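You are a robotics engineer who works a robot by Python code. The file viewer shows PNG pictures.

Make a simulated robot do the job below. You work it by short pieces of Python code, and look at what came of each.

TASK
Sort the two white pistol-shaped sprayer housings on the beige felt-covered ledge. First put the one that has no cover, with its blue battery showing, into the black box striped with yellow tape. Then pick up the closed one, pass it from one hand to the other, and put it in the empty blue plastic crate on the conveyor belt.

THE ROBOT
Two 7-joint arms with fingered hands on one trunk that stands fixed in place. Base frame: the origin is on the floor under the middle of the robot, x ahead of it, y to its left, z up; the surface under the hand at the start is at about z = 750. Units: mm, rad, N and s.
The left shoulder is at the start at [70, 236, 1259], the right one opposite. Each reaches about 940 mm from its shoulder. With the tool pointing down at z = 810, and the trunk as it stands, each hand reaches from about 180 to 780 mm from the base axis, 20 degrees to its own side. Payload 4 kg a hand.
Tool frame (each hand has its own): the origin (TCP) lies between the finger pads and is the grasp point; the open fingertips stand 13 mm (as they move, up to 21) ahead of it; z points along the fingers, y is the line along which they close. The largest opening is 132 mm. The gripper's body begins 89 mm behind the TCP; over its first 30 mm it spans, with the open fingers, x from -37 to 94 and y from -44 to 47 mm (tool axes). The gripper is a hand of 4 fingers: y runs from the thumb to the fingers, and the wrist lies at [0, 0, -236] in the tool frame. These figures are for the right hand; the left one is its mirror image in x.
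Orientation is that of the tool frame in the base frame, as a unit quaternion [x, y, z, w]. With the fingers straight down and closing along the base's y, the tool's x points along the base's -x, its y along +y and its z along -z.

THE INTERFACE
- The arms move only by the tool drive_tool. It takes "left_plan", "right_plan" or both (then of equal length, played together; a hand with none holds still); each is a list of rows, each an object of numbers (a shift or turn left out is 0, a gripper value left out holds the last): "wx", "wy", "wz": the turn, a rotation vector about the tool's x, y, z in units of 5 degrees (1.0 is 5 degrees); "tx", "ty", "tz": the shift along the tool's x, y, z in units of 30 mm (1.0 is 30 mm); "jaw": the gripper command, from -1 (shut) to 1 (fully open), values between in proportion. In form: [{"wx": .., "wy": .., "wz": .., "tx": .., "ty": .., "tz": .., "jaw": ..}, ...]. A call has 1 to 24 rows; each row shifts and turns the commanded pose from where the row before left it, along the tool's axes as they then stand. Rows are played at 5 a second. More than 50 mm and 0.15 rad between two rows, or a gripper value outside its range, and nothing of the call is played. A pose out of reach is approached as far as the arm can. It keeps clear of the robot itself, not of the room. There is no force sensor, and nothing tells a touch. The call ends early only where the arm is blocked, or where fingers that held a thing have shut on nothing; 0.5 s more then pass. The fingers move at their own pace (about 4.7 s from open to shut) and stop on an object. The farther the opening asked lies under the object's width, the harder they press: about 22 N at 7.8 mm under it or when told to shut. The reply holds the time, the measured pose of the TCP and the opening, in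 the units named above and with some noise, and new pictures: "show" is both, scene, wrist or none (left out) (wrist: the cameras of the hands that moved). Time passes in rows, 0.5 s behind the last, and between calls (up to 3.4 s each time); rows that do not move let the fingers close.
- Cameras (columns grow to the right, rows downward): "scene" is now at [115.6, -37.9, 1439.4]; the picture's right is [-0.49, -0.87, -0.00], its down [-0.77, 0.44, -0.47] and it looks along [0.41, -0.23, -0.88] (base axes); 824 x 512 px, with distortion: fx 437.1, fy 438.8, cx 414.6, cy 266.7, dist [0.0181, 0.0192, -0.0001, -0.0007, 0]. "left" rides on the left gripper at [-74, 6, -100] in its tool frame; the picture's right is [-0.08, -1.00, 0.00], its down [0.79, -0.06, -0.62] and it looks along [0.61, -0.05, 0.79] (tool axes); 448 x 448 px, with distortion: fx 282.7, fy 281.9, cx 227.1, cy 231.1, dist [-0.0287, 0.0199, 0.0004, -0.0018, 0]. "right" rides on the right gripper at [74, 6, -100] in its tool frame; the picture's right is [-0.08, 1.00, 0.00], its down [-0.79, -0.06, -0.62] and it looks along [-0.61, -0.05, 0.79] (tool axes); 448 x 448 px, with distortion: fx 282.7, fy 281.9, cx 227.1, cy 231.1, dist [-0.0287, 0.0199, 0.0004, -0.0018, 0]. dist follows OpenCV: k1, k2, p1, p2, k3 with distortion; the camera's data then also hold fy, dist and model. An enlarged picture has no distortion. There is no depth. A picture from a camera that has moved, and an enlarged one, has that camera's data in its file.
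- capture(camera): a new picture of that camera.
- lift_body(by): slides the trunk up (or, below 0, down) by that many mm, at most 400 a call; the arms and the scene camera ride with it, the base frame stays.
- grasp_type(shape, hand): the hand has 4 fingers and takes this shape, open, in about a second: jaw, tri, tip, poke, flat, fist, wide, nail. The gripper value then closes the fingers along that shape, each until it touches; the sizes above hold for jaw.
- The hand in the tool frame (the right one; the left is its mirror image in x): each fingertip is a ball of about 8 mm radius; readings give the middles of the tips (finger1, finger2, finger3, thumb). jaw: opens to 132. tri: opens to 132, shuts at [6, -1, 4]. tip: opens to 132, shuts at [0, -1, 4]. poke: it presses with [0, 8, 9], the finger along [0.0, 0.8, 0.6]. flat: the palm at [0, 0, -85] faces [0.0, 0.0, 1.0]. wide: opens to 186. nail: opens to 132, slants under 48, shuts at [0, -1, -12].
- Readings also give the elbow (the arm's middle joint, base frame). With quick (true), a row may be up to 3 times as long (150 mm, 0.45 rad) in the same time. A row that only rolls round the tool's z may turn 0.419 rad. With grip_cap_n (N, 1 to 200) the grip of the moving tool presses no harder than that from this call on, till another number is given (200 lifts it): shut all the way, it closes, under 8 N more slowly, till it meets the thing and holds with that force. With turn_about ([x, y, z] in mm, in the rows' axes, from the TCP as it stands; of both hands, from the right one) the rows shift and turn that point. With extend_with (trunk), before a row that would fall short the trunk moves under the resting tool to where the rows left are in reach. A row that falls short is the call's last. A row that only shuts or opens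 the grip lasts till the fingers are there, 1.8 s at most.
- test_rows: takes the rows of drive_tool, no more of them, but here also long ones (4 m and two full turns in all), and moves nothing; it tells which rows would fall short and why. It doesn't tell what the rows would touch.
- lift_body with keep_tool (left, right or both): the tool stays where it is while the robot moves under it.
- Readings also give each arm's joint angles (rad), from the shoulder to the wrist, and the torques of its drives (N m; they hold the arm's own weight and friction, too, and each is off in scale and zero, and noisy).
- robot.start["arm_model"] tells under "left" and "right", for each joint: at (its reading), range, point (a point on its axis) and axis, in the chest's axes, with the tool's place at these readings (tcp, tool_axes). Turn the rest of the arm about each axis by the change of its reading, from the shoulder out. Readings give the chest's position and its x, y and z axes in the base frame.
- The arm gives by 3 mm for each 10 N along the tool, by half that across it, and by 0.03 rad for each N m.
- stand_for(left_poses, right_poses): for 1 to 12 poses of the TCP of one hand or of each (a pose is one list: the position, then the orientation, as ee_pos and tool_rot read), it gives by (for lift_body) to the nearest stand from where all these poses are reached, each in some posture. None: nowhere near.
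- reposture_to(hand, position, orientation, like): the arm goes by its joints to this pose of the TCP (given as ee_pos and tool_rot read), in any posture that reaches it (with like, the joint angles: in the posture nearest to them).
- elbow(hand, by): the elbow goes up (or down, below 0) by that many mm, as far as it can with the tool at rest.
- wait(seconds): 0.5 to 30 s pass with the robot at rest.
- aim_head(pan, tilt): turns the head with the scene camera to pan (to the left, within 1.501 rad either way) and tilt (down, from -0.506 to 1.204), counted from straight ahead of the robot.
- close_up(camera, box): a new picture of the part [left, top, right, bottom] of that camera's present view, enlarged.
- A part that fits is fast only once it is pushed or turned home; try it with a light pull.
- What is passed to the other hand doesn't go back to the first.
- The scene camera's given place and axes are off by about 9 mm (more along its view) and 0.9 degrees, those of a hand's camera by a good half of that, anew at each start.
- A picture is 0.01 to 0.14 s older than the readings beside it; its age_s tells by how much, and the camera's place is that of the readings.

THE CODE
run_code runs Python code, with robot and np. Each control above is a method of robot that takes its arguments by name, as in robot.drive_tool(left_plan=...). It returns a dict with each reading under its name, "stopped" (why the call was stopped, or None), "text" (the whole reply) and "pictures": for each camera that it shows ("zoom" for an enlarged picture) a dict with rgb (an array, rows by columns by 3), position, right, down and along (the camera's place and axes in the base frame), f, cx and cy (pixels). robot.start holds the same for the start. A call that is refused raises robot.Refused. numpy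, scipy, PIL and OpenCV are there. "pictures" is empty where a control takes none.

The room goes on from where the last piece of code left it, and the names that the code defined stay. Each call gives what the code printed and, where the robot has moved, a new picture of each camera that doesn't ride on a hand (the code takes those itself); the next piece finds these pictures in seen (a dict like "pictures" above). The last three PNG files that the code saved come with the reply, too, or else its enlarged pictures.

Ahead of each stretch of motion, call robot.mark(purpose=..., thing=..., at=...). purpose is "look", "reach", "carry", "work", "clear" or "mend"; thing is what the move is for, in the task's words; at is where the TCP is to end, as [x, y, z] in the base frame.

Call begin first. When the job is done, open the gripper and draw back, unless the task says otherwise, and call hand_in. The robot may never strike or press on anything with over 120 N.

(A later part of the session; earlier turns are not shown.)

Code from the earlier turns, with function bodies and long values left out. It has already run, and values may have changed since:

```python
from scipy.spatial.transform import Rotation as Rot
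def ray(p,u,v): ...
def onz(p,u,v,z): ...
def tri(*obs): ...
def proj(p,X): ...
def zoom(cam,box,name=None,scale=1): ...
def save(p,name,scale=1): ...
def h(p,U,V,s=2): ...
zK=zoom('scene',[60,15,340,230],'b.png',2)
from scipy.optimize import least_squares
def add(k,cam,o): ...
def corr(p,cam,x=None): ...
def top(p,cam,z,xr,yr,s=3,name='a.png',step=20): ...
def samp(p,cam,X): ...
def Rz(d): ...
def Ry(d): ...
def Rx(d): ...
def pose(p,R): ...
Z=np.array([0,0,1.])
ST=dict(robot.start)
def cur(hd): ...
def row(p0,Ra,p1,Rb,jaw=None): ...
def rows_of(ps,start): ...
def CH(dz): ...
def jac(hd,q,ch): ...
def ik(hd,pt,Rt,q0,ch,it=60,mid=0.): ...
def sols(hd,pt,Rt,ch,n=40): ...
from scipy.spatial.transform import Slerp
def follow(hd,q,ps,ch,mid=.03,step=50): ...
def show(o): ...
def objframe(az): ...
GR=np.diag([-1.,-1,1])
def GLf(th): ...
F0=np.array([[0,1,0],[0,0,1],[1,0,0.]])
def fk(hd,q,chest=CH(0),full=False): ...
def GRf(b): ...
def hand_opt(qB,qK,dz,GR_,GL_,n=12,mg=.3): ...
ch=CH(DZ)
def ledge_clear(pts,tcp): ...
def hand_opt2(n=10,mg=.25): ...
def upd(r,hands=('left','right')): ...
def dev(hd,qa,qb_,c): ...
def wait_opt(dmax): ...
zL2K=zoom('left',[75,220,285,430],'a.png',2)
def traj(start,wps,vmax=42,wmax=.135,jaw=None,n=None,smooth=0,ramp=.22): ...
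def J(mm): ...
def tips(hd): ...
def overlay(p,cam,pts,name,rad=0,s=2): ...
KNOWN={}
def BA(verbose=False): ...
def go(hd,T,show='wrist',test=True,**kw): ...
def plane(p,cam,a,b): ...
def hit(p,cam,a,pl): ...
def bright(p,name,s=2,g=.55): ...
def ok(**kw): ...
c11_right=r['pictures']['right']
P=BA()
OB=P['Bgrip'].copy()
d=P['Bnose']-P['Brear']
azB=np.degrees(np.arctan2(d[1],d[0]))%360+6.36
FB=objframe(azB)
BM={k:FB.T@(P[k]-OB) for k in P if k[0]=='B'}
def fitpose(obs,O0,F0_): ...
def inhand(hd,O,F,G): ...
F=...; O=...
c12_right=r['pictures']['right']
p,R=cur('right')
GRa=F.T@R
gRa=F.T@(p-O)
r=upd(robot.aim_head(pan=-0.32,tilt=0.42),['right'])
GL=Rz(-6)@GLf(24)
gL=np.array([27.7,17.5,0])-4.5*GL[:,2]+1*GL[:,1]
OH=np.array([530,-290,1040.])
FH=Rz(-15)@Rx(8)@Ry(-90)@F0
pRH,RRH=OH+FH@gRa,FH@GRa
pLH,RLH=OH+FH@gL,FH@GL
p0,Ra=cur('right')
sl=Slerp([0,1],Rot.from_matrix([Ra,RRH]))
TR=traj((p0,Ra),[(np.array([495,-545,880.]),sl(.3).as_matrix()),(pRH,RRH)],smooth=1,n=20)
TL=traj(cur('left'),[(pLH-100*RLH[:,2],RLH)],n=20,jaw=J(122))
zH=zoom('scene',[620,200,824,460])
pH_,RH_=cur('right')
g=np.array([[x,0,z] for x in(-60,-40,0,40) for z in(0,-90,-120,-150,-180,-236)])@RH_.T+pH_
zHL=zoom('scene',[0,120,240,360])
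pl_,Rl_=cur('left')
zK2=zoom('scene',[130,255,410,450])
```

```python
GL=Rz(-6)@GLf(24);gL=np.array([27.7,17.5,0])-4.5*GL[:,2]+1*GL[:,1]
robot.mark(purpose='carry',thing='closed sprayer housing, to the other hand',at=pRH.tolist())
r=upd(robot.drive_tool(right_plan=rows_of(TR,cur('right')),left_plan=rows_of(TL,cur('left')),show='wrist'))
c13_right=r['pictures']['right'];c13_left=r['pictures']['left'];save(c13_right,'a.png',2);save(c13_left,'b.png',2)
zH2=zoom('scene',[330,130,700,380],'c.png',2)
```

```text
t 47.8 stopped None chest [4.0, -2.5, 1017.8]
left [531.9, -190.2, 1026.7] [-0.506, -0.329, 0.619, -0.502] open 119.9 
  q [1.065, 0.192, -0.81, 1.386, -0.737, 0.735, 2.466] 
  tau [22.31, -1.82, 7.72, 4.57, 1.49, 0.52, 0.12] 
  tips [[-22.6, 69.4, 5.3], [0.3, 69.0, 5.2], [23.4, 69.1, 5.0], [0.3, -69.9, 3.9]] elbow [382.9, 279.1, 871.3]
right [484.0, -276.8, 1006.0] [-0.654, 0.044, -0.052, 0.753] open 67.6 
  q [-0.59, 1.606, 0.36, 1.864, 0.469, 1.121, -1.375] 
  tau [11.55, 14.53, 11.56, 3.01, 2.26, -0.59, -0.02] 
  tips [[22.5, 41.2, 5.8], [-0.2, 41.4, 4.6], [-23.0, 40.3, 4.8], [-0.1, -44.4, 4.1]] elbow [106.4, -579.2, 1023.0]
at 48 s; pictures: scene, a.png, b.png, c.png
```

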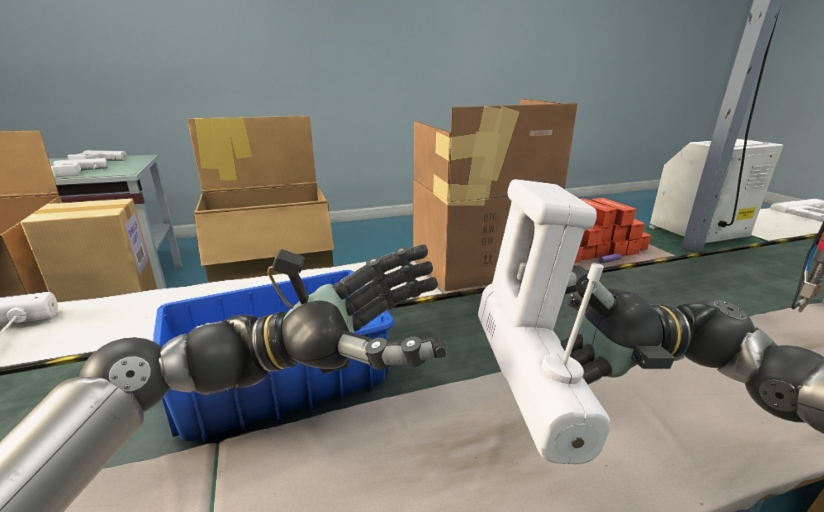

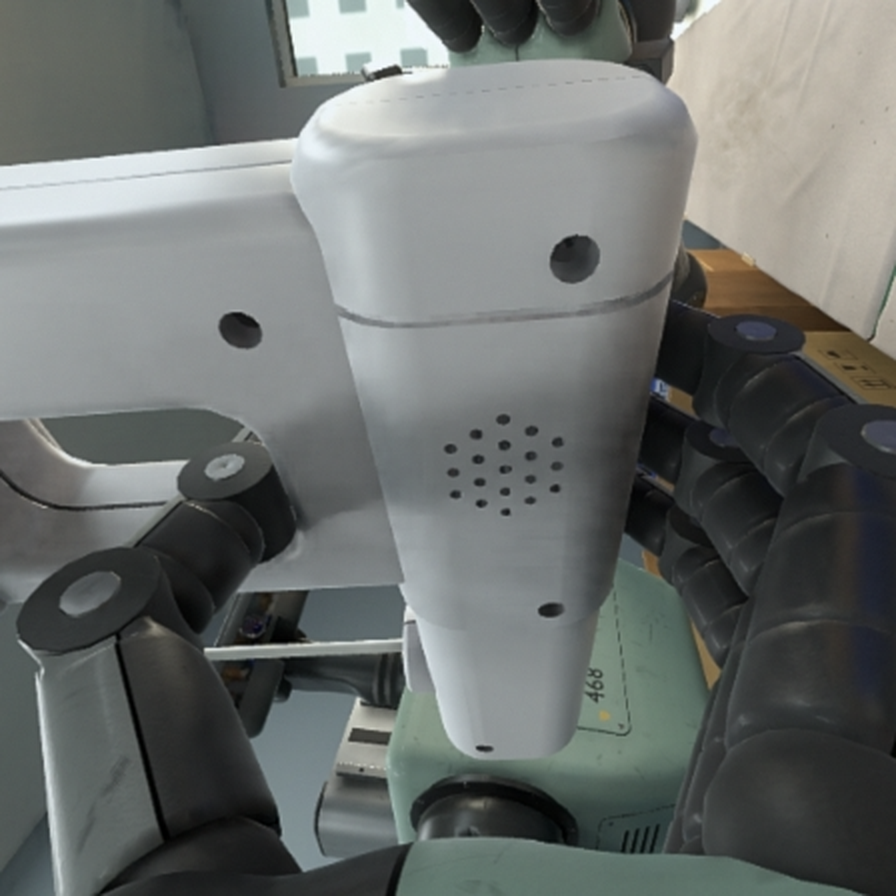

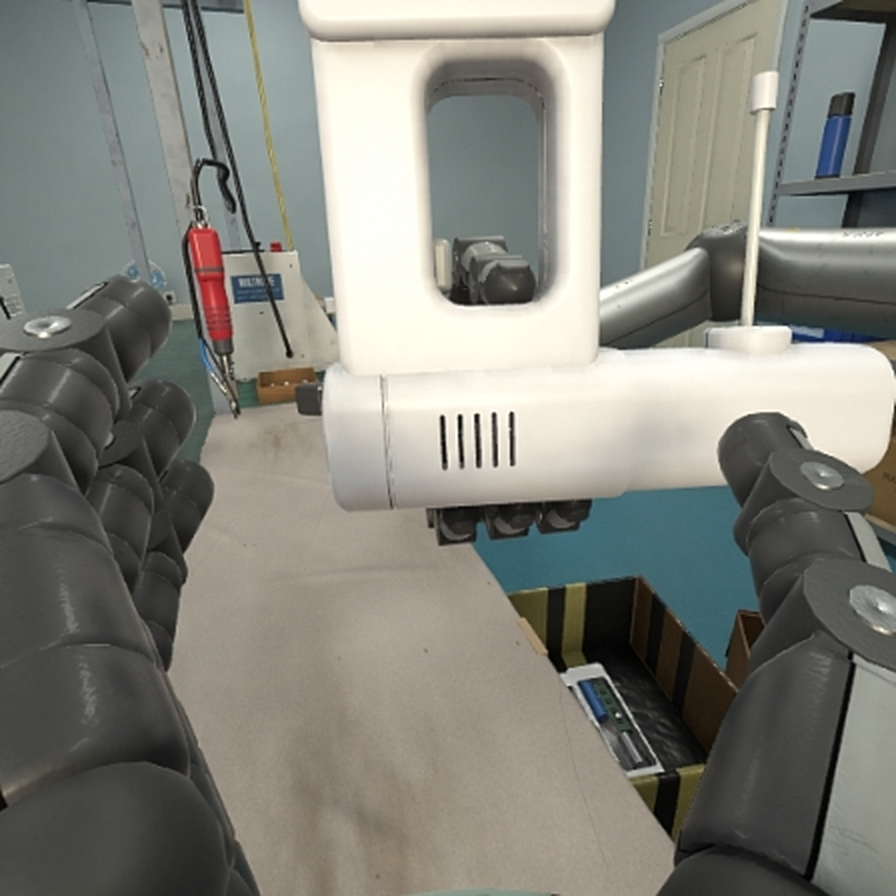

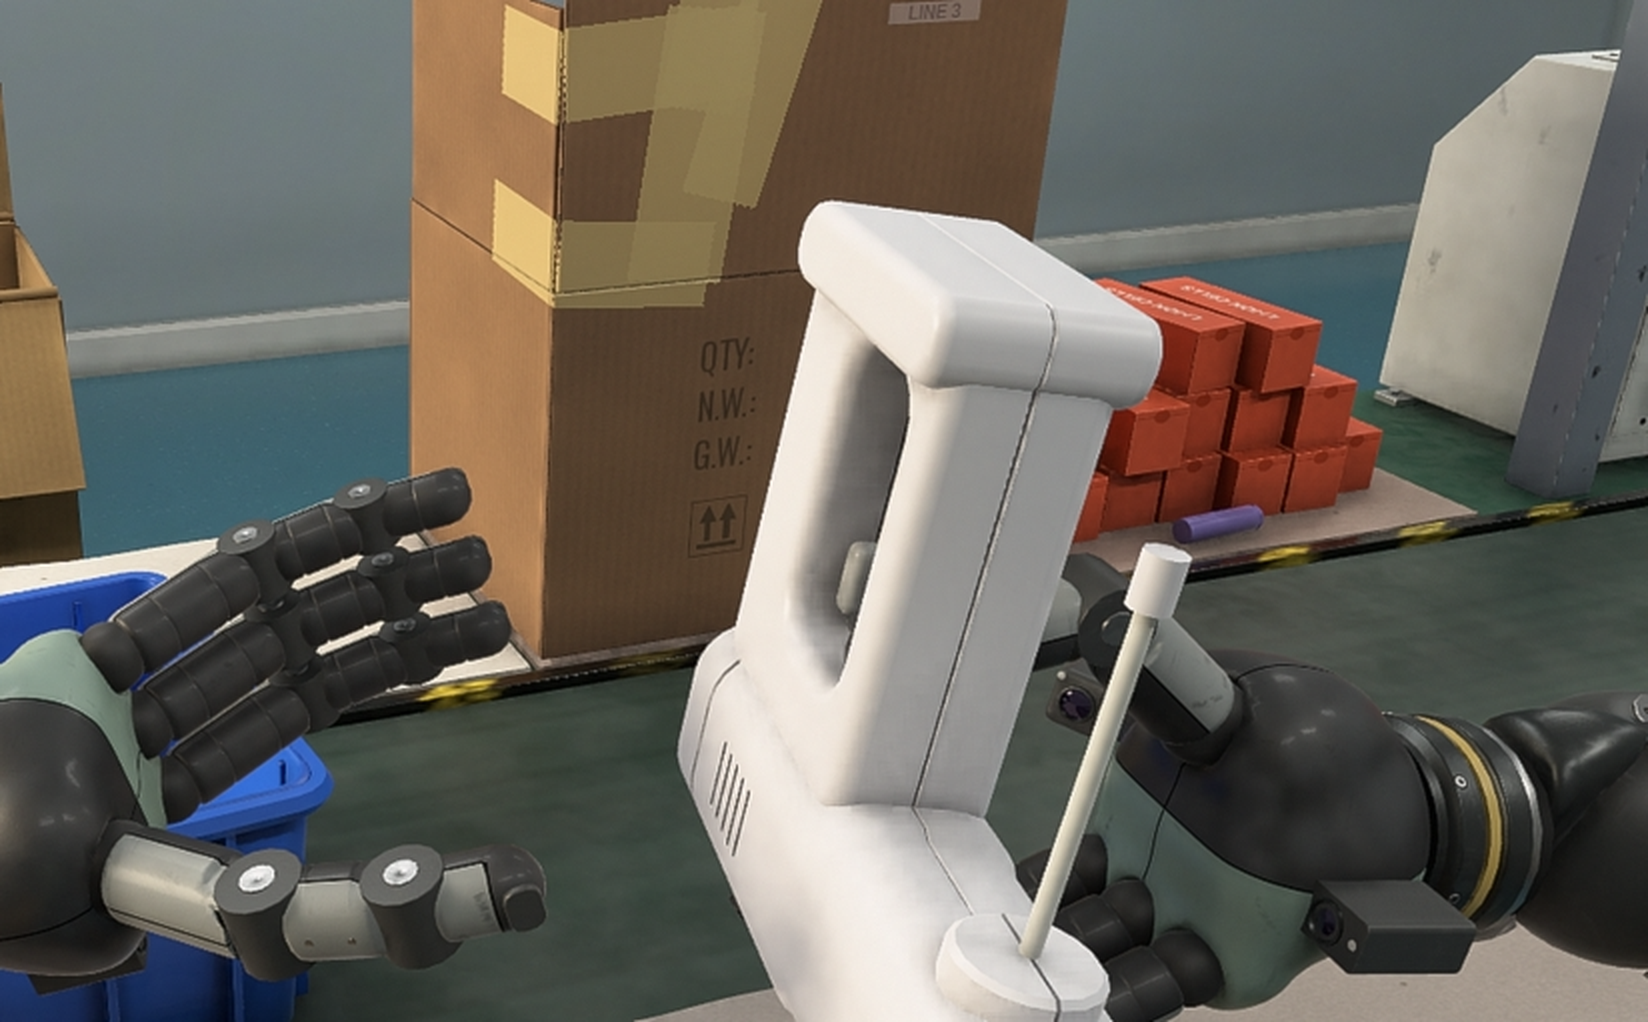

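```python
def totool(p,cam,pos,R):
    c=corr(p,cam);c['position']=R.T@(c['position']-pos)
    for k in('right','down','along'): c[k]=R.T@c[k]
    return c
t1=totool(zH,'scene',pH_,RH_);t2=totool(zH2,'scene',*cur('right'))
for a,b in (((1398,395),(1476,927)),((1413,380),(1459,973)),((1373,469),(1357,912)),((1388,452),(1345,972))): print(tri(h(t1,*a),h(t2,*b)))
tp=tips('left')
for i,(a,b) in enumerate([((131,314),(447,493)),((161,412),(467,561)),((183,491),(485,625)),((755,447),(507,882))]):
    k='FL%d'%i;add(k,'left',h(c13_left,*a));add(k,'scene',h(zH2,*b));KNOWN[k]=tp[i]
for k,a in {'Kin0':(393,258),'Kin1':(559,226),'Kin2':(717,197),'Kin3':(867,169),'Kin4':(1009,142),'Kin5':(1146,115),'Kin6':(254,590),'Kin8':(1409,319)}.items(): add(k,'scene',h(zK2,*a))
P=BA()
O,F=fitpose([('right',h(c13_right,*a),BM[k]) for k,a in {'Bnose':(484,748),'Bmid':(551,610),'Brear':(575,258.5),'Bgrip':(240.5,330)}.items()],OH,FH)
inhand('right',O,F,GR);print(O-OH,np.degrees(Rot.from_matrix(F@FH.T).as_rotvec()))
edge=np.array([[s,t,0] for s in(-19,74.5) for t in(-10,10,30,50,70,86)]+[[-26,-25,0],[-26,-55,0],[138,-3.5,0],[17,50,0],[59.3,50,0]])
want=np.array([[-27,44.2,8.9],[-27,23.3,-.5],[-27,2.5,-9.8],[83,11.7,.5]])
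overlay(c13_left,'left',np.r_[edge@F.T+O,tips('left')],'a.png');overlay(zH2,'scene',np.r_[edge@F.T+O,tips('left')],'b.png')
overlay(c13_left,'left',np.r_[want@F.T+O,tips('left')],'c.png',8.3)
inhand('left',O,F,GL)
```

```text
(array([ -55.3,   -6.4, -132.7]), [0.8, 0.8])
(array([ -55.2,    7.1, -134. ]), [0.6, 0.6])
(array([ -54. ,   -7.2, -102.7]), [2.0, 2.0])
(array([ -54.5,    8.6, -104.3]), [0.9, 0.9])
scene [-0.18, 0.64, 0.14] [ 9.8  5.1 11.3]
left [-0.3, -0.14, 0.38] [-2.8 -0.5 -2.2]
right [0.26, -0.42, -0.62] [-1.2  0.4 -5.6]
ztable 747.7445456776993 cost 56.887549725223494 [('FL2', np.float64(2.4)), ('Cr2', np.float64(1.4)), ('Ahole_nose', np.float64(1.3))]
rms 0.02
tcp in obj [ 44.7 -31.5  -4.5] turn [-0.3 -6.3  0.4] tips [[ 23.2 -72.9   3.6]
 [ 45.6 -72.9  -0.1]
 [ 68.3 -71.7  -2.4]
 [ 44.9  12.9  -0.2]]
[-2.5  2.1 -2.5] [0.4 0.3 0.9]
tcp in obj [ 19.5 -24.7  93.2] turn [ 1.3 -0.3 -0.1] tips [[-47.    5.8  96.2]
 [-48.8 -15.1  86.8]
 [-51.  -36.1  77.5]
 [ 89.1 -31.3  91.1]]
at 48 s; pictures: a.png, b.png, c.png
```

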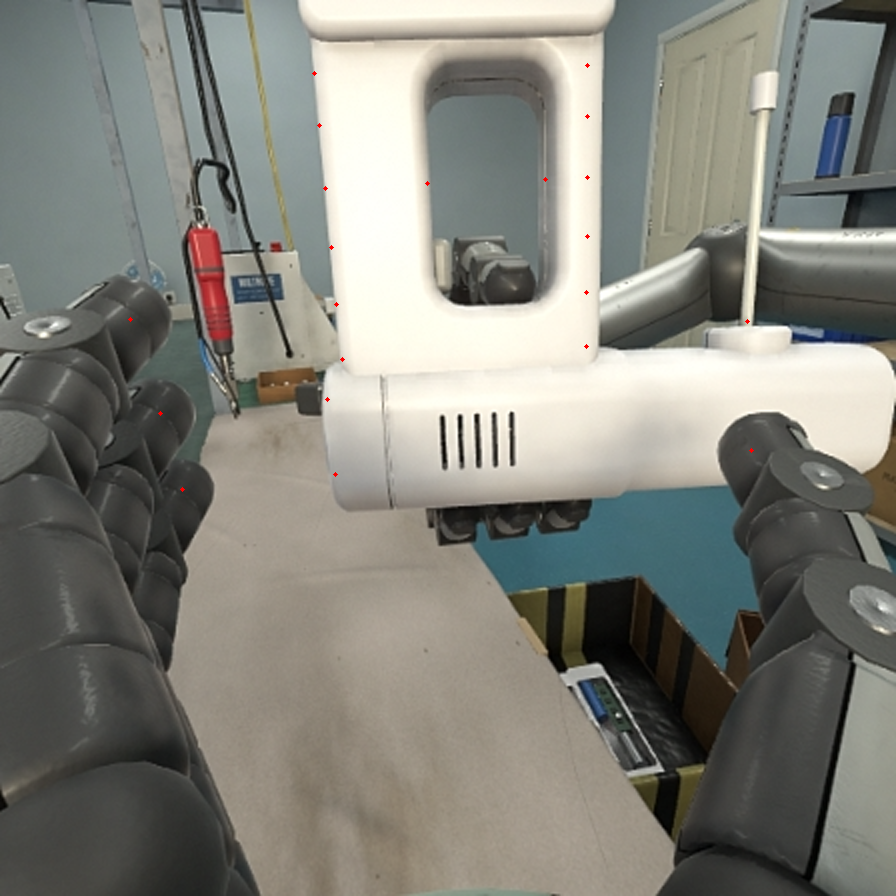

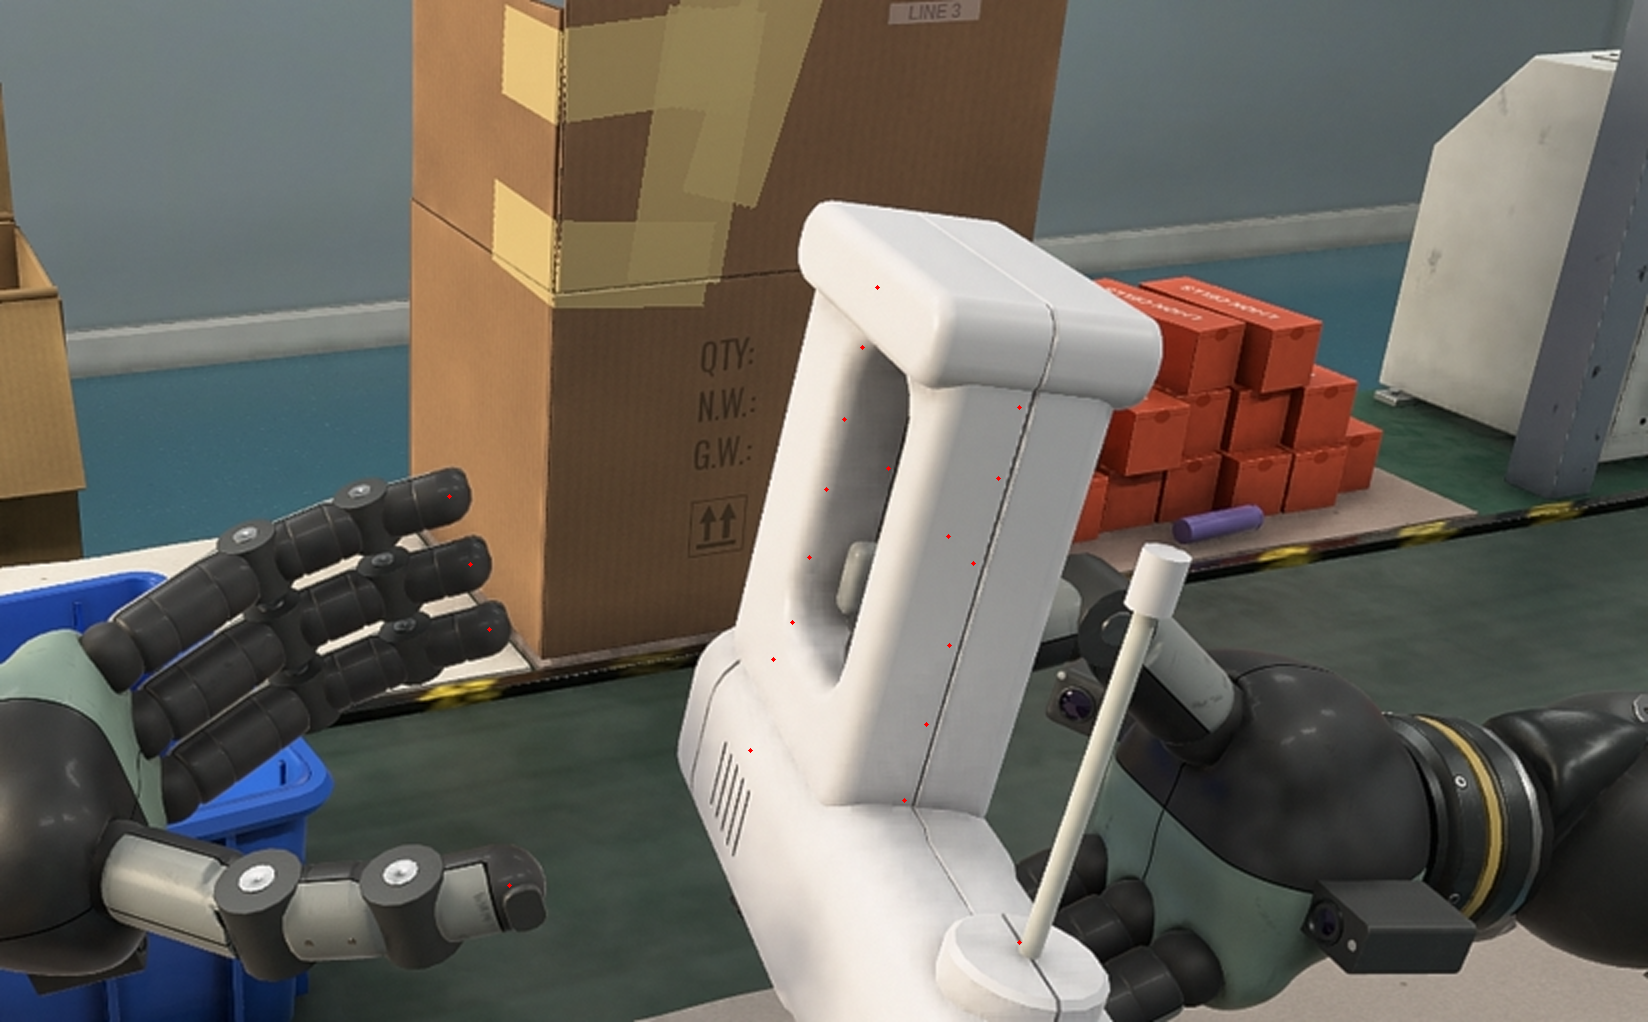

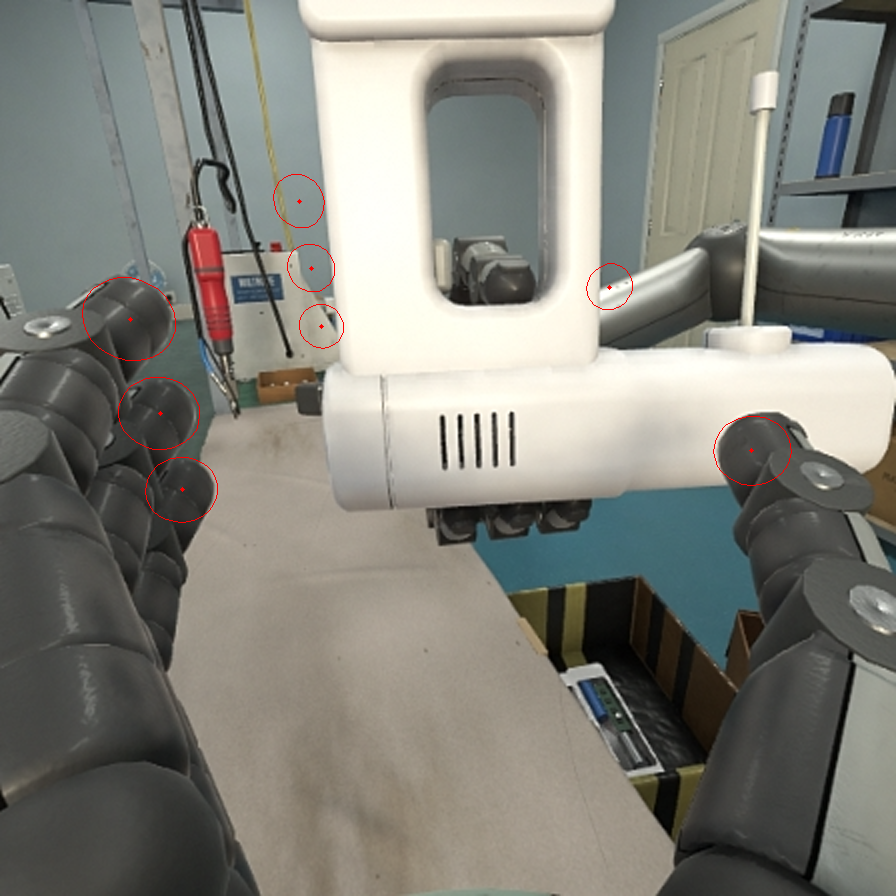

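```python
Kc=np.mean([P['Kin%d'%i] for i in(6,7,8,9)],0);Kc[2]=0
d=P['Kin0']-P['Kin5']+P['Kin6']-P['Kin8']+P['Kin7']-P['Kin9'];kyaw=np.degrees(np.arctan2(d[1],d[0]))-90
FK=Rz(kyaw);Ka,Ku=FK[:,0],FK[:,1];print(Kc,kyaw)
def inK(X): return (np.array(X)-Kc)@FK
for k in P:
    if k[0]=='K': print(k,inK(P[k]),end='; ')
print('\nnear inner rim',inK([hit(zL2K,'left',a,plane(zK2,'scene',(290,620),(1410,349))) for a in((550,150),(626,720))]),inK([hit(zK,'scene',a,plane(zL2K,'left',(550,150),(626,720))) for a in((520,758),(1290,397))]))
print('far inner rim',inK([hit(zL2K,'left',a,plane(zK2,'scene',(400,236),(1200,86))) for a in((176,190),(164,700))]))
print('left inner rim',inK([hit(zL2K,'left',a,plane(zK,'scene',(275,440),(425,750))) for a in((250,822),(580,764))]))
print('floor far',inK([hit(zL2K,'left',a,plane(zK2,'scene',(390,574),(1228,374))) for a in((306,230),(323,750))]))
print('floor corners',inK(tri(h(corr(zL2K,'left'),326,768),h(corr(zK,'scene'),490,651))[0]),inK(tri(h(corr(zL2K,'left'),306,216),h(corr(zK,'scene'),1143,355))[0]))
print('rib lower ends',inK([tri(h(corr(zK,'scene'),*a),h(corr(zK2,'scene'),*b),h(corr(zL2K,'left'),*c))[0] for a,b,c in(((565,422),(580,333),(230,613)),((690,371),(734,302),(227,505)),((810,319),(880,272),(228,403)))]))
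print('outer foot',inK([onz(*h(corr(zK2,'scene'),*a),743) for a in((560,928),(1280,691))]))
FO=FK@np.array([[0,1,0],[-1,0,0],[0,0,1.]])
for th in (22,24,26):
  G=Rz(-6)@GLf(th);g=np.array([27.7,17.5,0])-4.5*G[:,2]+G[:,1]
  for ac,u in ((3,60),(8,60),(8,70)):
    Ok=Kc+FK@[ac-19,u+27.7,746+26.3];pk_,Rk_=Ok+FO@g,FO@G
    pl_,Rl_=O+F@g,F@G
    o=follow('left',ST['left_joint angles'],[(pl_,Rl_)],ch)
    wl=[(pl_,Rl_)]+[fk('left',o[-1][0]*(1-a)+np.array([1.28,-0.18,-0.31,0.94,-0.38,-1.55,2.4])*a,ch) for a in np.linspace(0,1,7)[1:]]+[(pk_+60*Z,Rk_),(pk_,Rk_)]
    print(th,ac,u,pk_,'wrist',np.linalg.norm(pk_-236*Rk_[:,2]-[71,236,1018]).round(),'block',inK(pk_+Rk_@[55,0,-134]),'flange',inK(pk_+Rk_@[42,0,-180]),ok(left_plan=rows_of(wl,cur('left'))))
```

```text
[845.9 -31.    0. ] 6.268385704680398
Kin0 [104.  130.7 863.5]; Kin1 [104.4  79.  863.4]; Kin2 [104.7  26.5 863. ]; Kin3 [105.1 -25.3 862.8]; Kin4 [104.2 -77.8 863.7]; Kin5 [ 103.8 -129.6  864.1]; Kin6 [-80.4 164.9 864. ]; Kin7 [ 80.3 165.3 863.3]; Kin8 [ -79.3 -165.9  863.4]; Kin9 [  79.4 -164.3  864.5]; Kout0 [-113.6  130.7  745.8]; Kout1 [-113.3   78.6  745.3]; Kout2 [-113.    26.4  745.2]; Kout3 [-112.6  -25.9  745. ]; Kout4 [-111.9  -77.9  744.7]; Kout5 [-111.1 -130.4  743.2]; 
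near inner rim [[-107.7 -102.8  871.3]
 [-106.7  153.3  869.9]] [[-106.6  147.   869.2]
 [-107.4 -145.4  869.8]]
far inner rim [[ 103.6 -134.1  872.3]
 [ 104.4  113.1  871.2]]
left inner rim [[ 57.4 165.4 879.4]
 [-95.1 164.4 902.2]]
floor far [[  91.3 -145.2  749.8]
 [  91.1  144.9  749.1]]
floor corners [ 88.6 153.9 751. ] [  88.7 -150.9  752.4]
rib lower ends [[100.4  78.3 823.2]
 [103.3  26.4 820.9]
 [102.2 -25.6 821.8]]
outer foot [[-103.6  110.5  743. ]
 [ -93.1 -111.3  743. ]]
22 3 60 [839.1  29.8 776.5] wrist 711.0 block [-100.7   71.7  880.1] flange [-105.9   72.3  927.6] OK
22 8 60 [844.1  30.3 776.5] wrist 715.0 block [-95.7  71.7 880.1] flange [-100.9   72.3  927.6] left hand would fall short: row 8, 9 (row 8: the arm is stretched; short by 9.0 mm and 0.035 rad; no clear posture reaches the last pose from here; it
22 8 70 [843.   40.3 776.5] wrist 712.0 block [-95.7  81.7 880.1] flange [-100.9   82.3  927.6] left hand would fall short: row 8 (row 8: the arm is stretched; short by 4.0 mm and 0.017 rad; another posture of the arm reaches the last pose; with 
24 3 60 [839.   29.8 776.4] wrist 704.0 block [-104.4   72.1  876.5] flange [-111.2   72.8  923.8] OK
24 8 60 [844.   30.3 776.4] wrist 708.0 block [-99.4  72.1 876.5] flange [-106.2   72.8  923.8] OK
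24 8 70 [842.9  40.3 776.4] wrist 704.0 block [-99.4  82.1 876.5] flange [-106.2   82.8  923.8] OK
26 3 60 [838.9  29.8 776.3] wrist 696.0 block [-107.9   72.5  872.7] flange [-116.4   73.4  919.7] OK
26 8 60 [843.8  30.3 776.3] wrist 701.0 block [-102.9   72.5  872.7] flange [-111.4   73.4  919.7] OK
26 8 70 [842.7  40.3 776.3] wrist 697.0 block [-102.9   82.5  872.7] flange [-111.4   83.4  919.7] OK
at 48 s; pictures: scene
```

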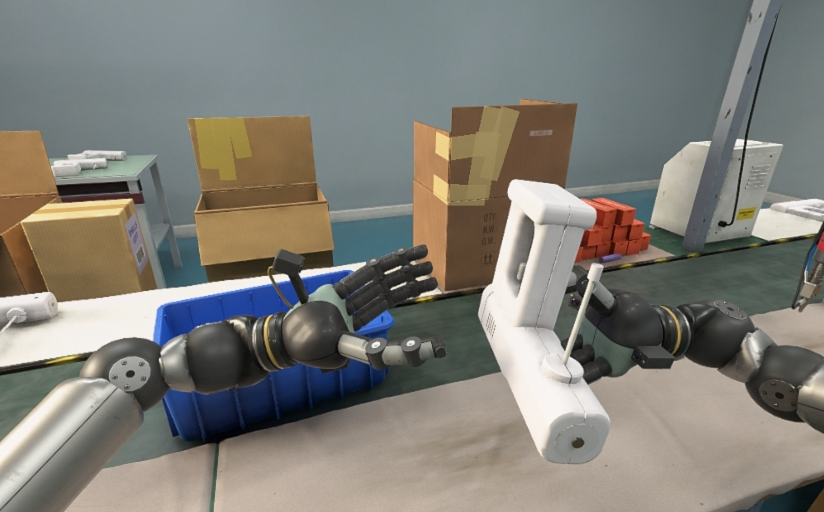

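```python
pLH,RLH=O+F@(gL+[0.5,0.5,-1]),F@GL
robot.mark(purpose='reach',thing='closed sprayer housing, held by the right hand',at=pLH.tolist())
r=go('left',traj(cur('left'),[(pLH-45*RLH[:,2],RLH),(pLH,RLH)],vmax=20))
inhand('left',O,F,GL);c14_left=r['pictures']['left']
zoom('scene',[400,170,700,400],'b.png',2);save(robot.capture(camera='right')['pictures']['right'],'c.png',2)
```

```text
t 49.7 stopped None chest [4.1, -2.7, 1018.1]
left [503.5, -278.7, 1055.9] [-0.502, -0.336, 0.614, -0.508] open 119.9 
  q [1.1, 0.016, -0.846, 1.368, -0.658, 0.557, 2.498] 
  tau [20.74, -3.11, 7.63, 4.96, 1.68, 0.44, 0.11] 
  tips [[-22.6, 69.4, 5.3], [0.3, 69.0, 5.2], [23.4, 69.1, 5.0], [0.3, -69.9, 3.9]] elbow [388.6, 217.5, 879.6]
rows 7 err [1.9 1.9 1.6]
tcp in obj [25.7 17.6  5.7] turn [ 0.1 -0.1  0.1] tips [[-40.9  47.6  10. ]
 [-42.7  26.8   0.7]
 [-45.1   5.7  -8.5]
 [ 95.3  11.5   2. ]]
at 50 s; pictures: scene, a.png, b.png, c.png
```

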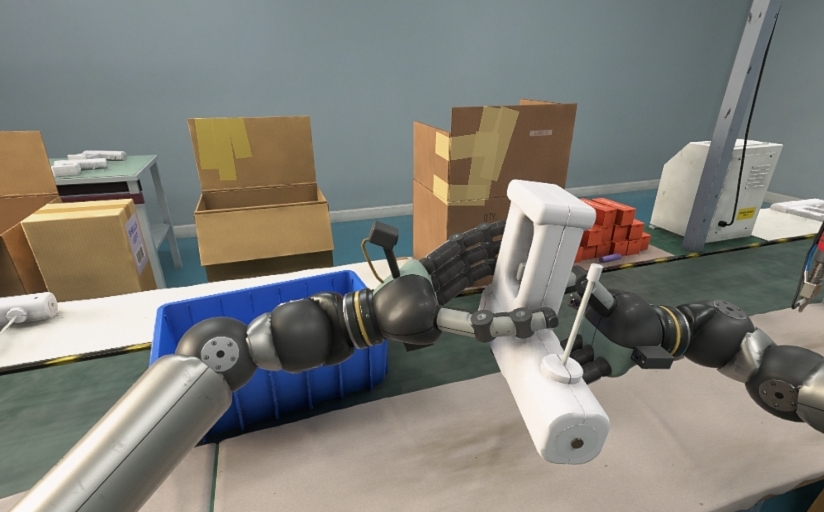

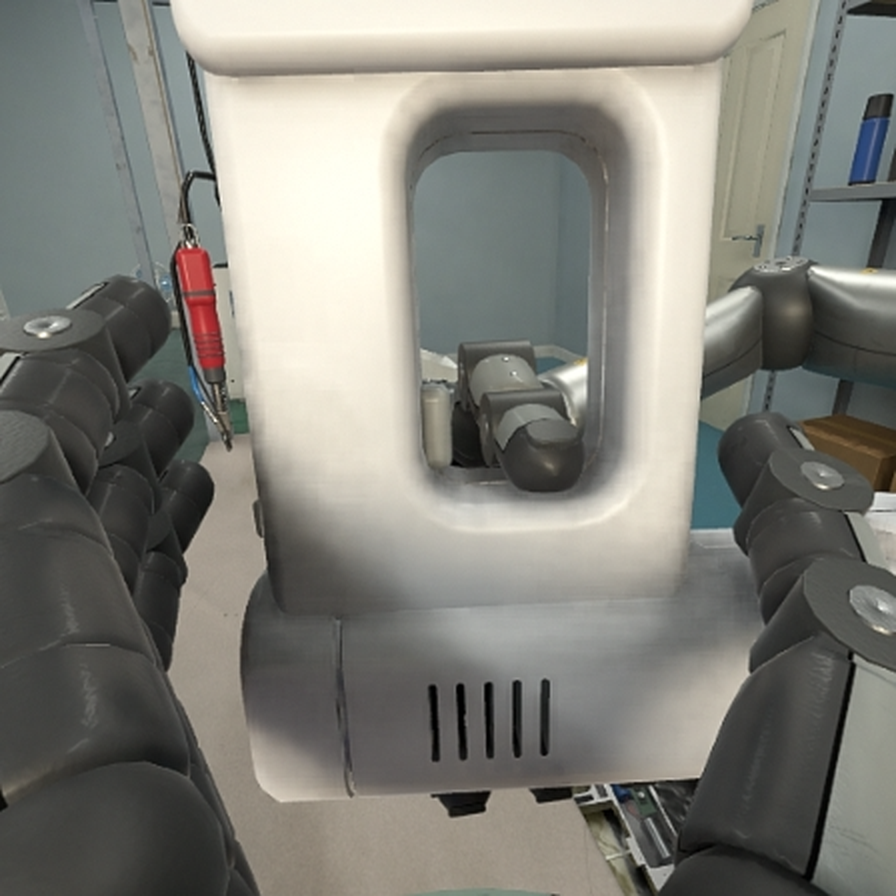

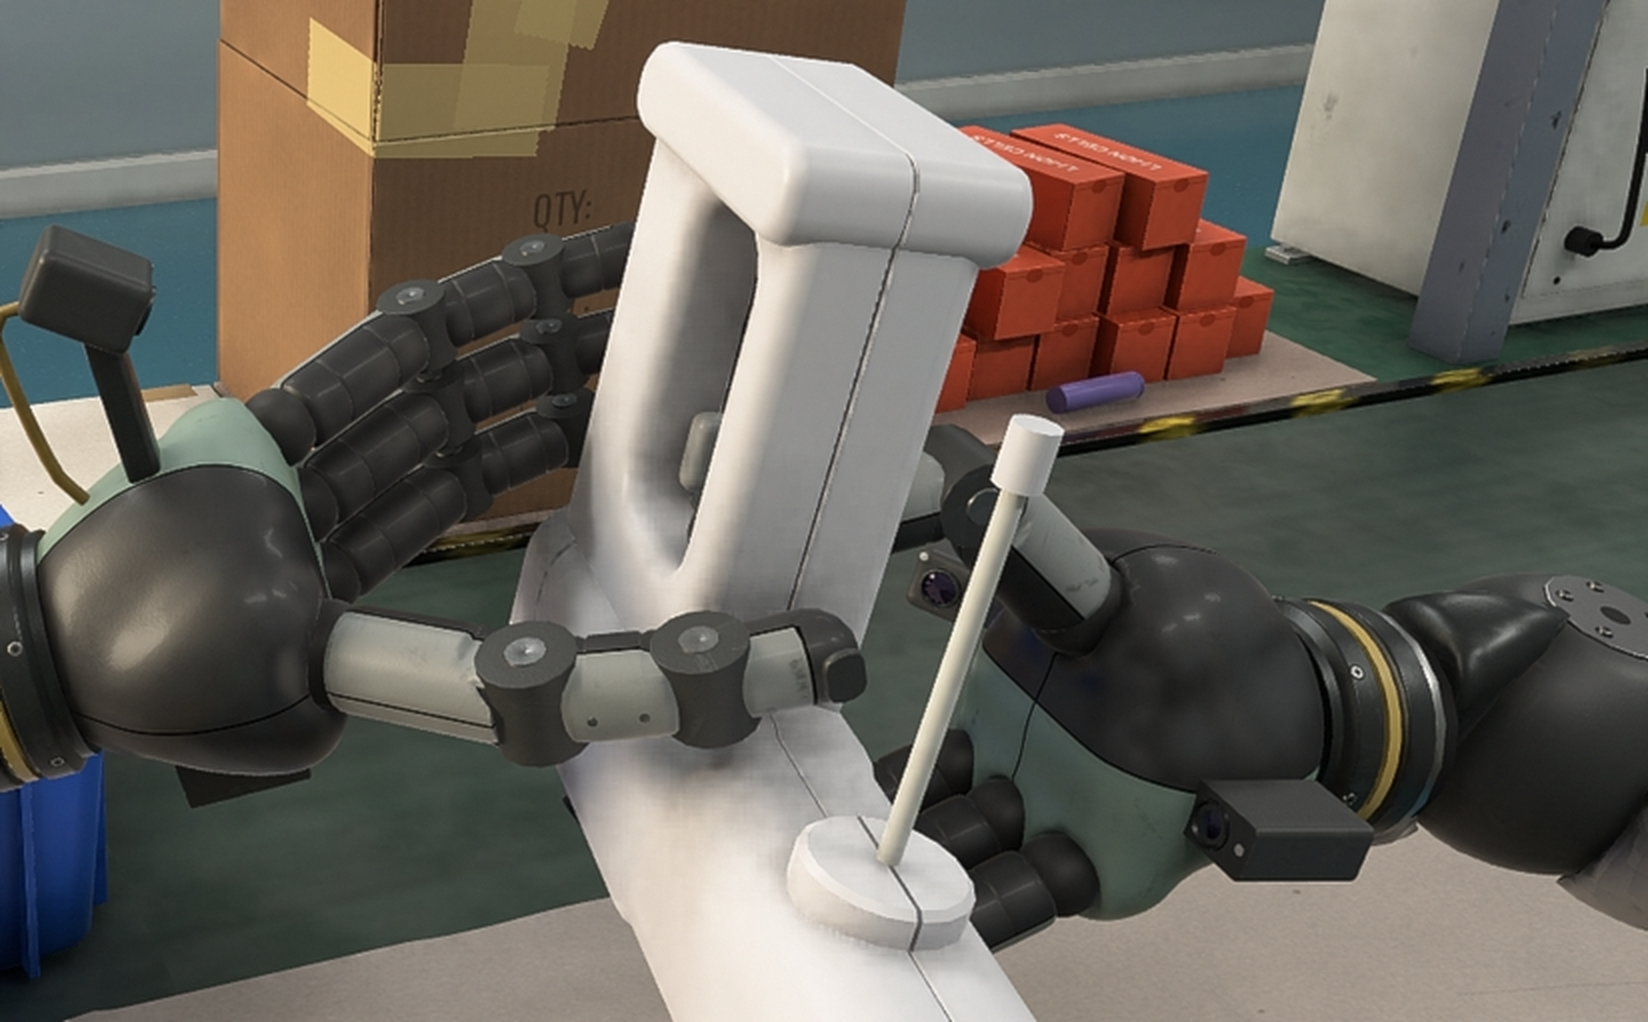

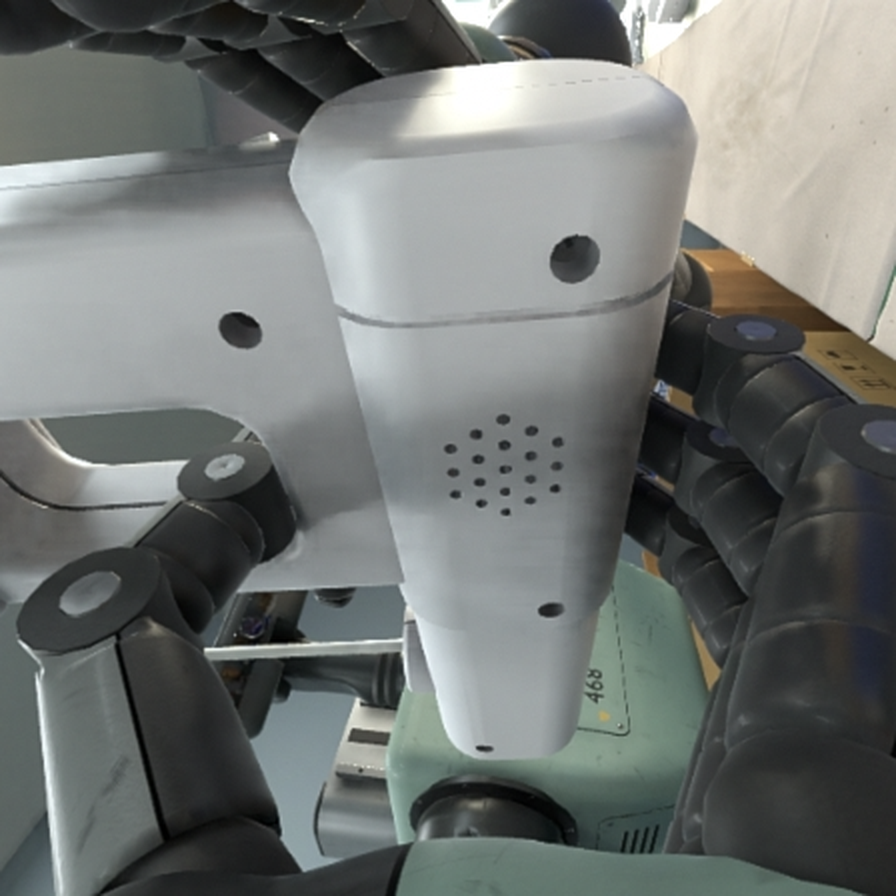

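```python
r=upd(robot.drive_tool(left_plan=[{'jaw':-1}],show='wrist'))
c15_left=r['pictures']['left'];save(c15_left,'a.png',2);inhand('left',O,F,GL)
zH3=zoom('scene',[400,170,700,400],'b.png',2);c15_right=robot.capture(camera='right')['pictures']['right'];save(c15_right,'c.png',2)
```

```text
t 52.0 stopped None chest [4.0, -2.8, 1018.1]
left [503.0, -279.0, 1055.8] [-0.501, -0.338, 0.614, -0.508] open 85.8 
  q [1.096, 0.016, -0.845, 1.374, -0.658, 0.552, 2.501] 
  tau [20.82, -2.34, 8.24, 4.42, 1.91, 0.32, 0.05] 
  tips [[-23.3, 52.8, 4.2], [0.0, 50.0, 4.7], [23.1, 48.3, 4.9], [-0.3, -55.0, 2.7]] elbow [388.5, 217.4, 882.3]
right [484.7, -276.0, 1005.9] [-0.655, 0.044, -0.054, 0.752] open 67.6 
  q [-0.588, 1.607, 0.36, 1.864, 0.466, 1.117, -1.382] 
  tau [12.25, 14.52, 11.27, 3.43, 2.31, -0.43, 0.12] 
  tips [[22.6, 39.7, 5.2], [-0.2, 41.4, 4.6], [-23.0, 40.3, 4.8], [-0.1, -44.4, 4.1]] elbow [109.1, -580.4, 1022.8]
tcp in obj [26.1 17.5  5.2] turn [-0.1 -0.1 -0.1] tips [[-24.1  45.8  11. ]
 [-23.5  24.6   1. ]
 [-23.9   3.5  -8.6]
 [ 80.9  13.3   2.8]]
at 52 s; pictures: scene, a.png, b.png, c.png
```

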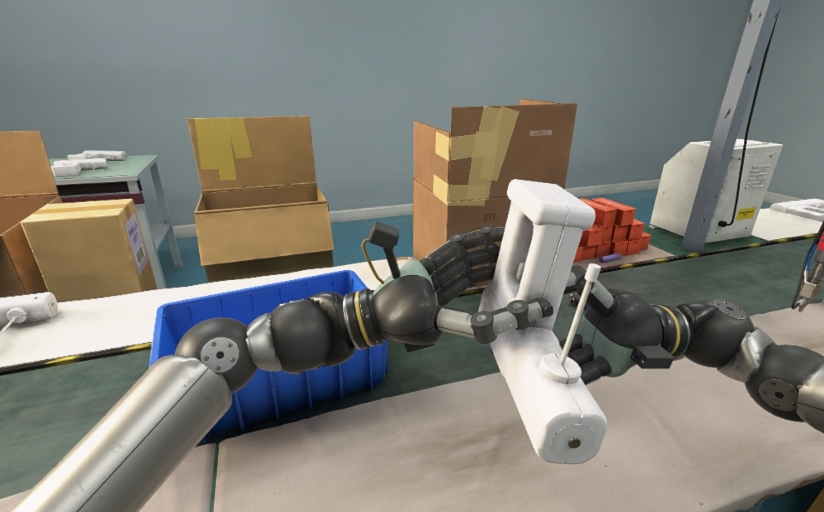

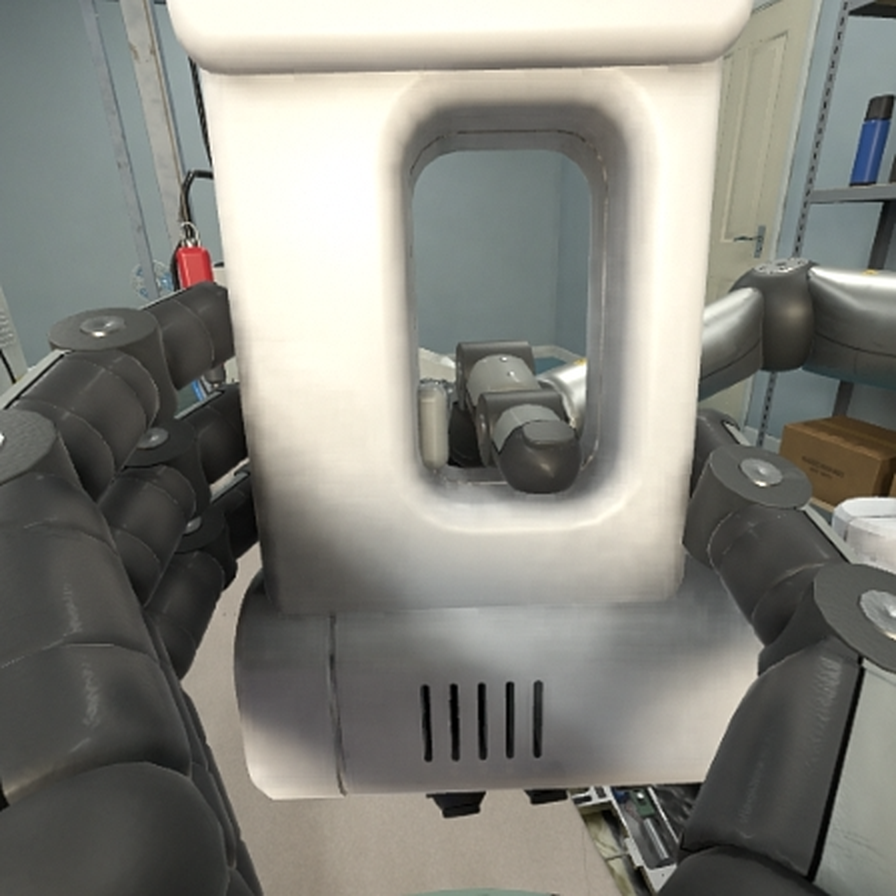

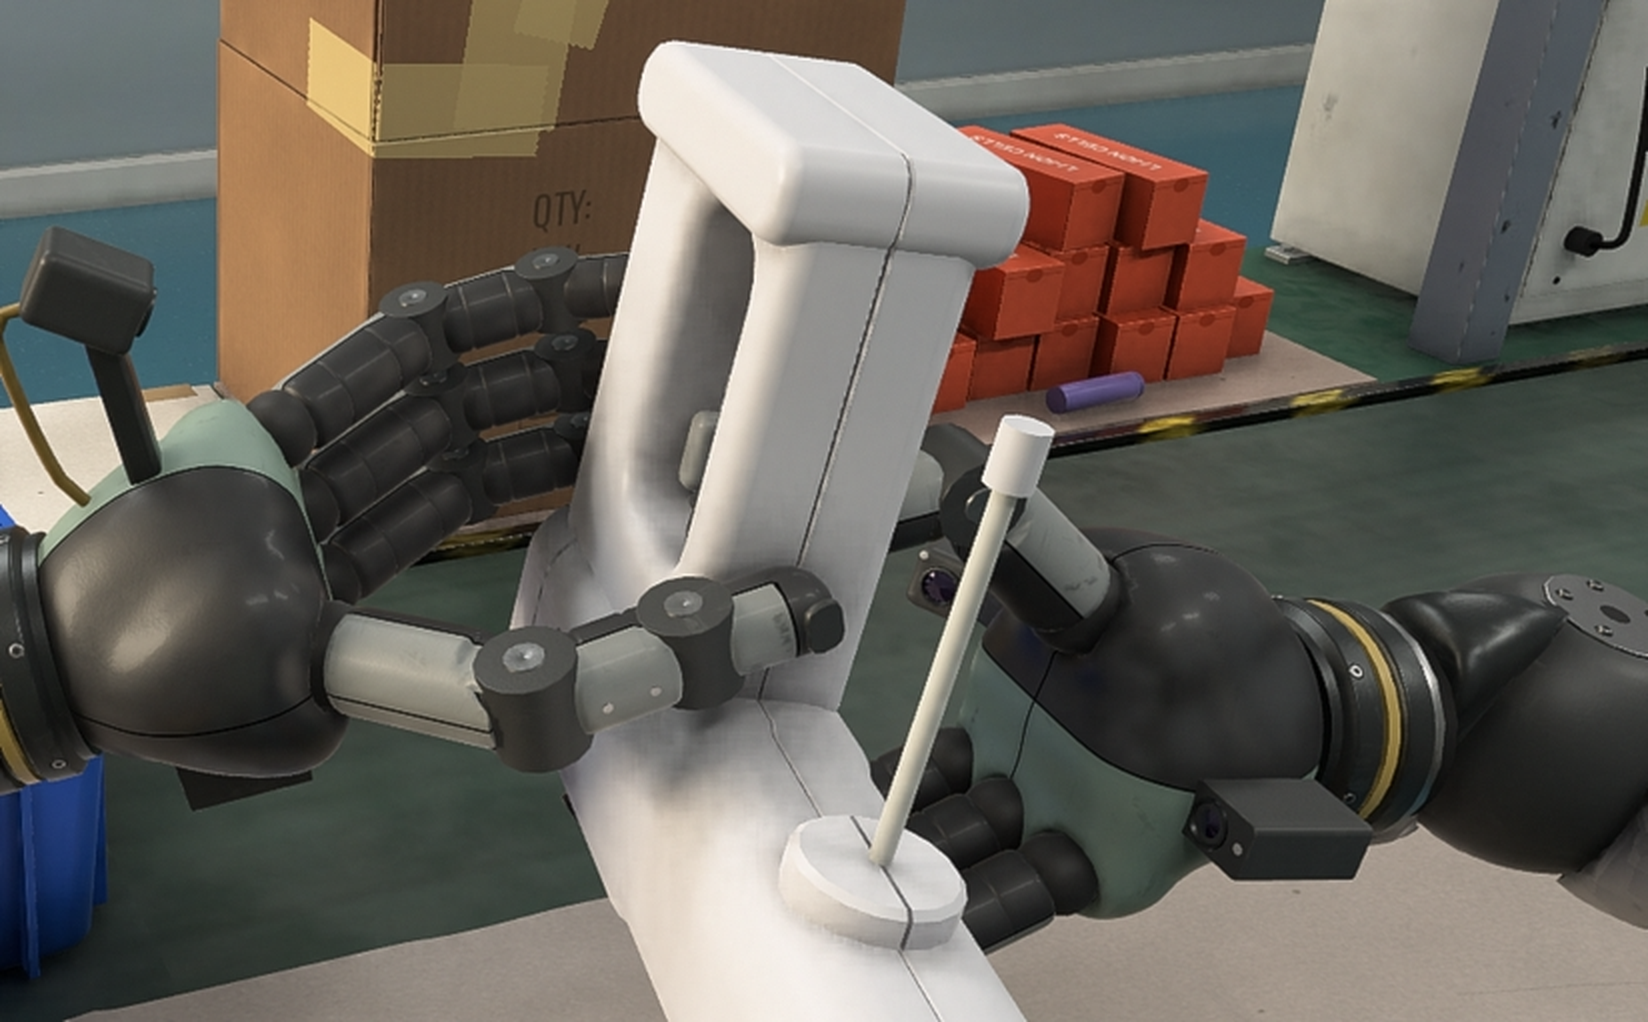

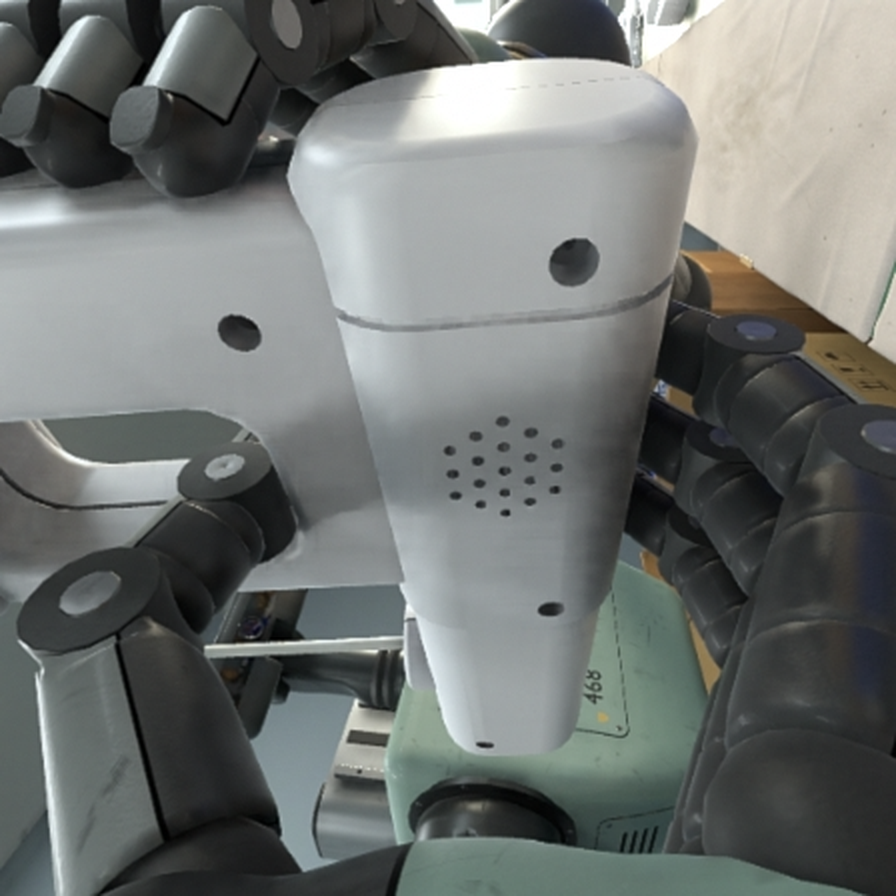

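```python
O,F=fitpose([('right',h(c15_right,*a),BM[k]) for k,a in {'Bnose':(485,744.5),'Bmid':(551,609),'Brear':(574,262),'Bgrip':(239.5,332.5)}.items()],O,F)
inhand('left',O,F,GL)
SL={k:F.T@(hit(c15_left,'left',a,(O+26*F[:,2],F[:,2]))-O) for k,a in dict(s1a=(425,686),s1b=(429,758),s5a=(539,683),s5b=(536,756)).items()};print(SL)
p0,Ra=cur('right');pBack=p0-90*Ra[:,2]
robot.mark(purpose='clear',thing='closed sprayer housing, passed to the left hand',at=pBack.tolist())
r=upd(robot.drive_tool(right_plan=[{'jaw':J(100)}],show='wrist'))
c16_right=r['pictures']['right'];save(c16_right,'a.png',2)
c16_left=robot.capture(camera='left')['pictures']['left'];save(c16_left,'b.png',2)
```

```text
rms 0.05
tcp in obj [26.  17.7  5.3] turn [-0.9  0.2 -0.2] tips [[-24.3  45.6  11.6]
 [-23.6  24.3   1.7]
 [-24.1   3.2  -7.8]
 [ 80.9  13.8   2.3]]
{'s1a': array([ 15.9, -28.9,  26. ]), 's1b': array([ 16. , -47.3,  26. ]), 's5a': array([ 40. , -29.3,  26. ]), 's5b': array([ 39.5, -47.9,  26. ])}
t 53.6 stopped None chest [4.0, -2.8, 1018.1]
left [502.8, -278.3, 1055.9] [-0.503, -0.336, 0.613, -0.508] open 84.9 
  q [1.1, 0.016, -0.848, 1.368, -0.656, 0.557, 2.496] 
  tau [22.56, -4.66, 8.86, 5.55, 2.21, 0.83, 0.17] 
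  tips [[-23.2, 52.4, 5.4], [0.0, 50.0, 4.7], [23.1, 48.3, 4.9], [-0.3, -55.0, 2.7]] elbow [387.7, 219.0, 881.5]
right [485.1, -275.9, 1006.7] [-0.656, 0.041, -0.056, 0.752] open 99.5 
  q [-0.576, 1.599, 0.358, 1.869, 0.445, 1.121, -1.398] 
  tau [9.75, 14.78, 10.22, 2.82, 1.92, -0.59, 0.02] 
  tips [[23.4, 58.4, 6.3], [-0.4, 58.3, 6.1], [-22.3, 57.7, 5.7], [0.1, -59.5, 4.0]] elbow [104.9, -580.8, 1020.4]
at 54 s; pictures: scene, a.png, b.png
```

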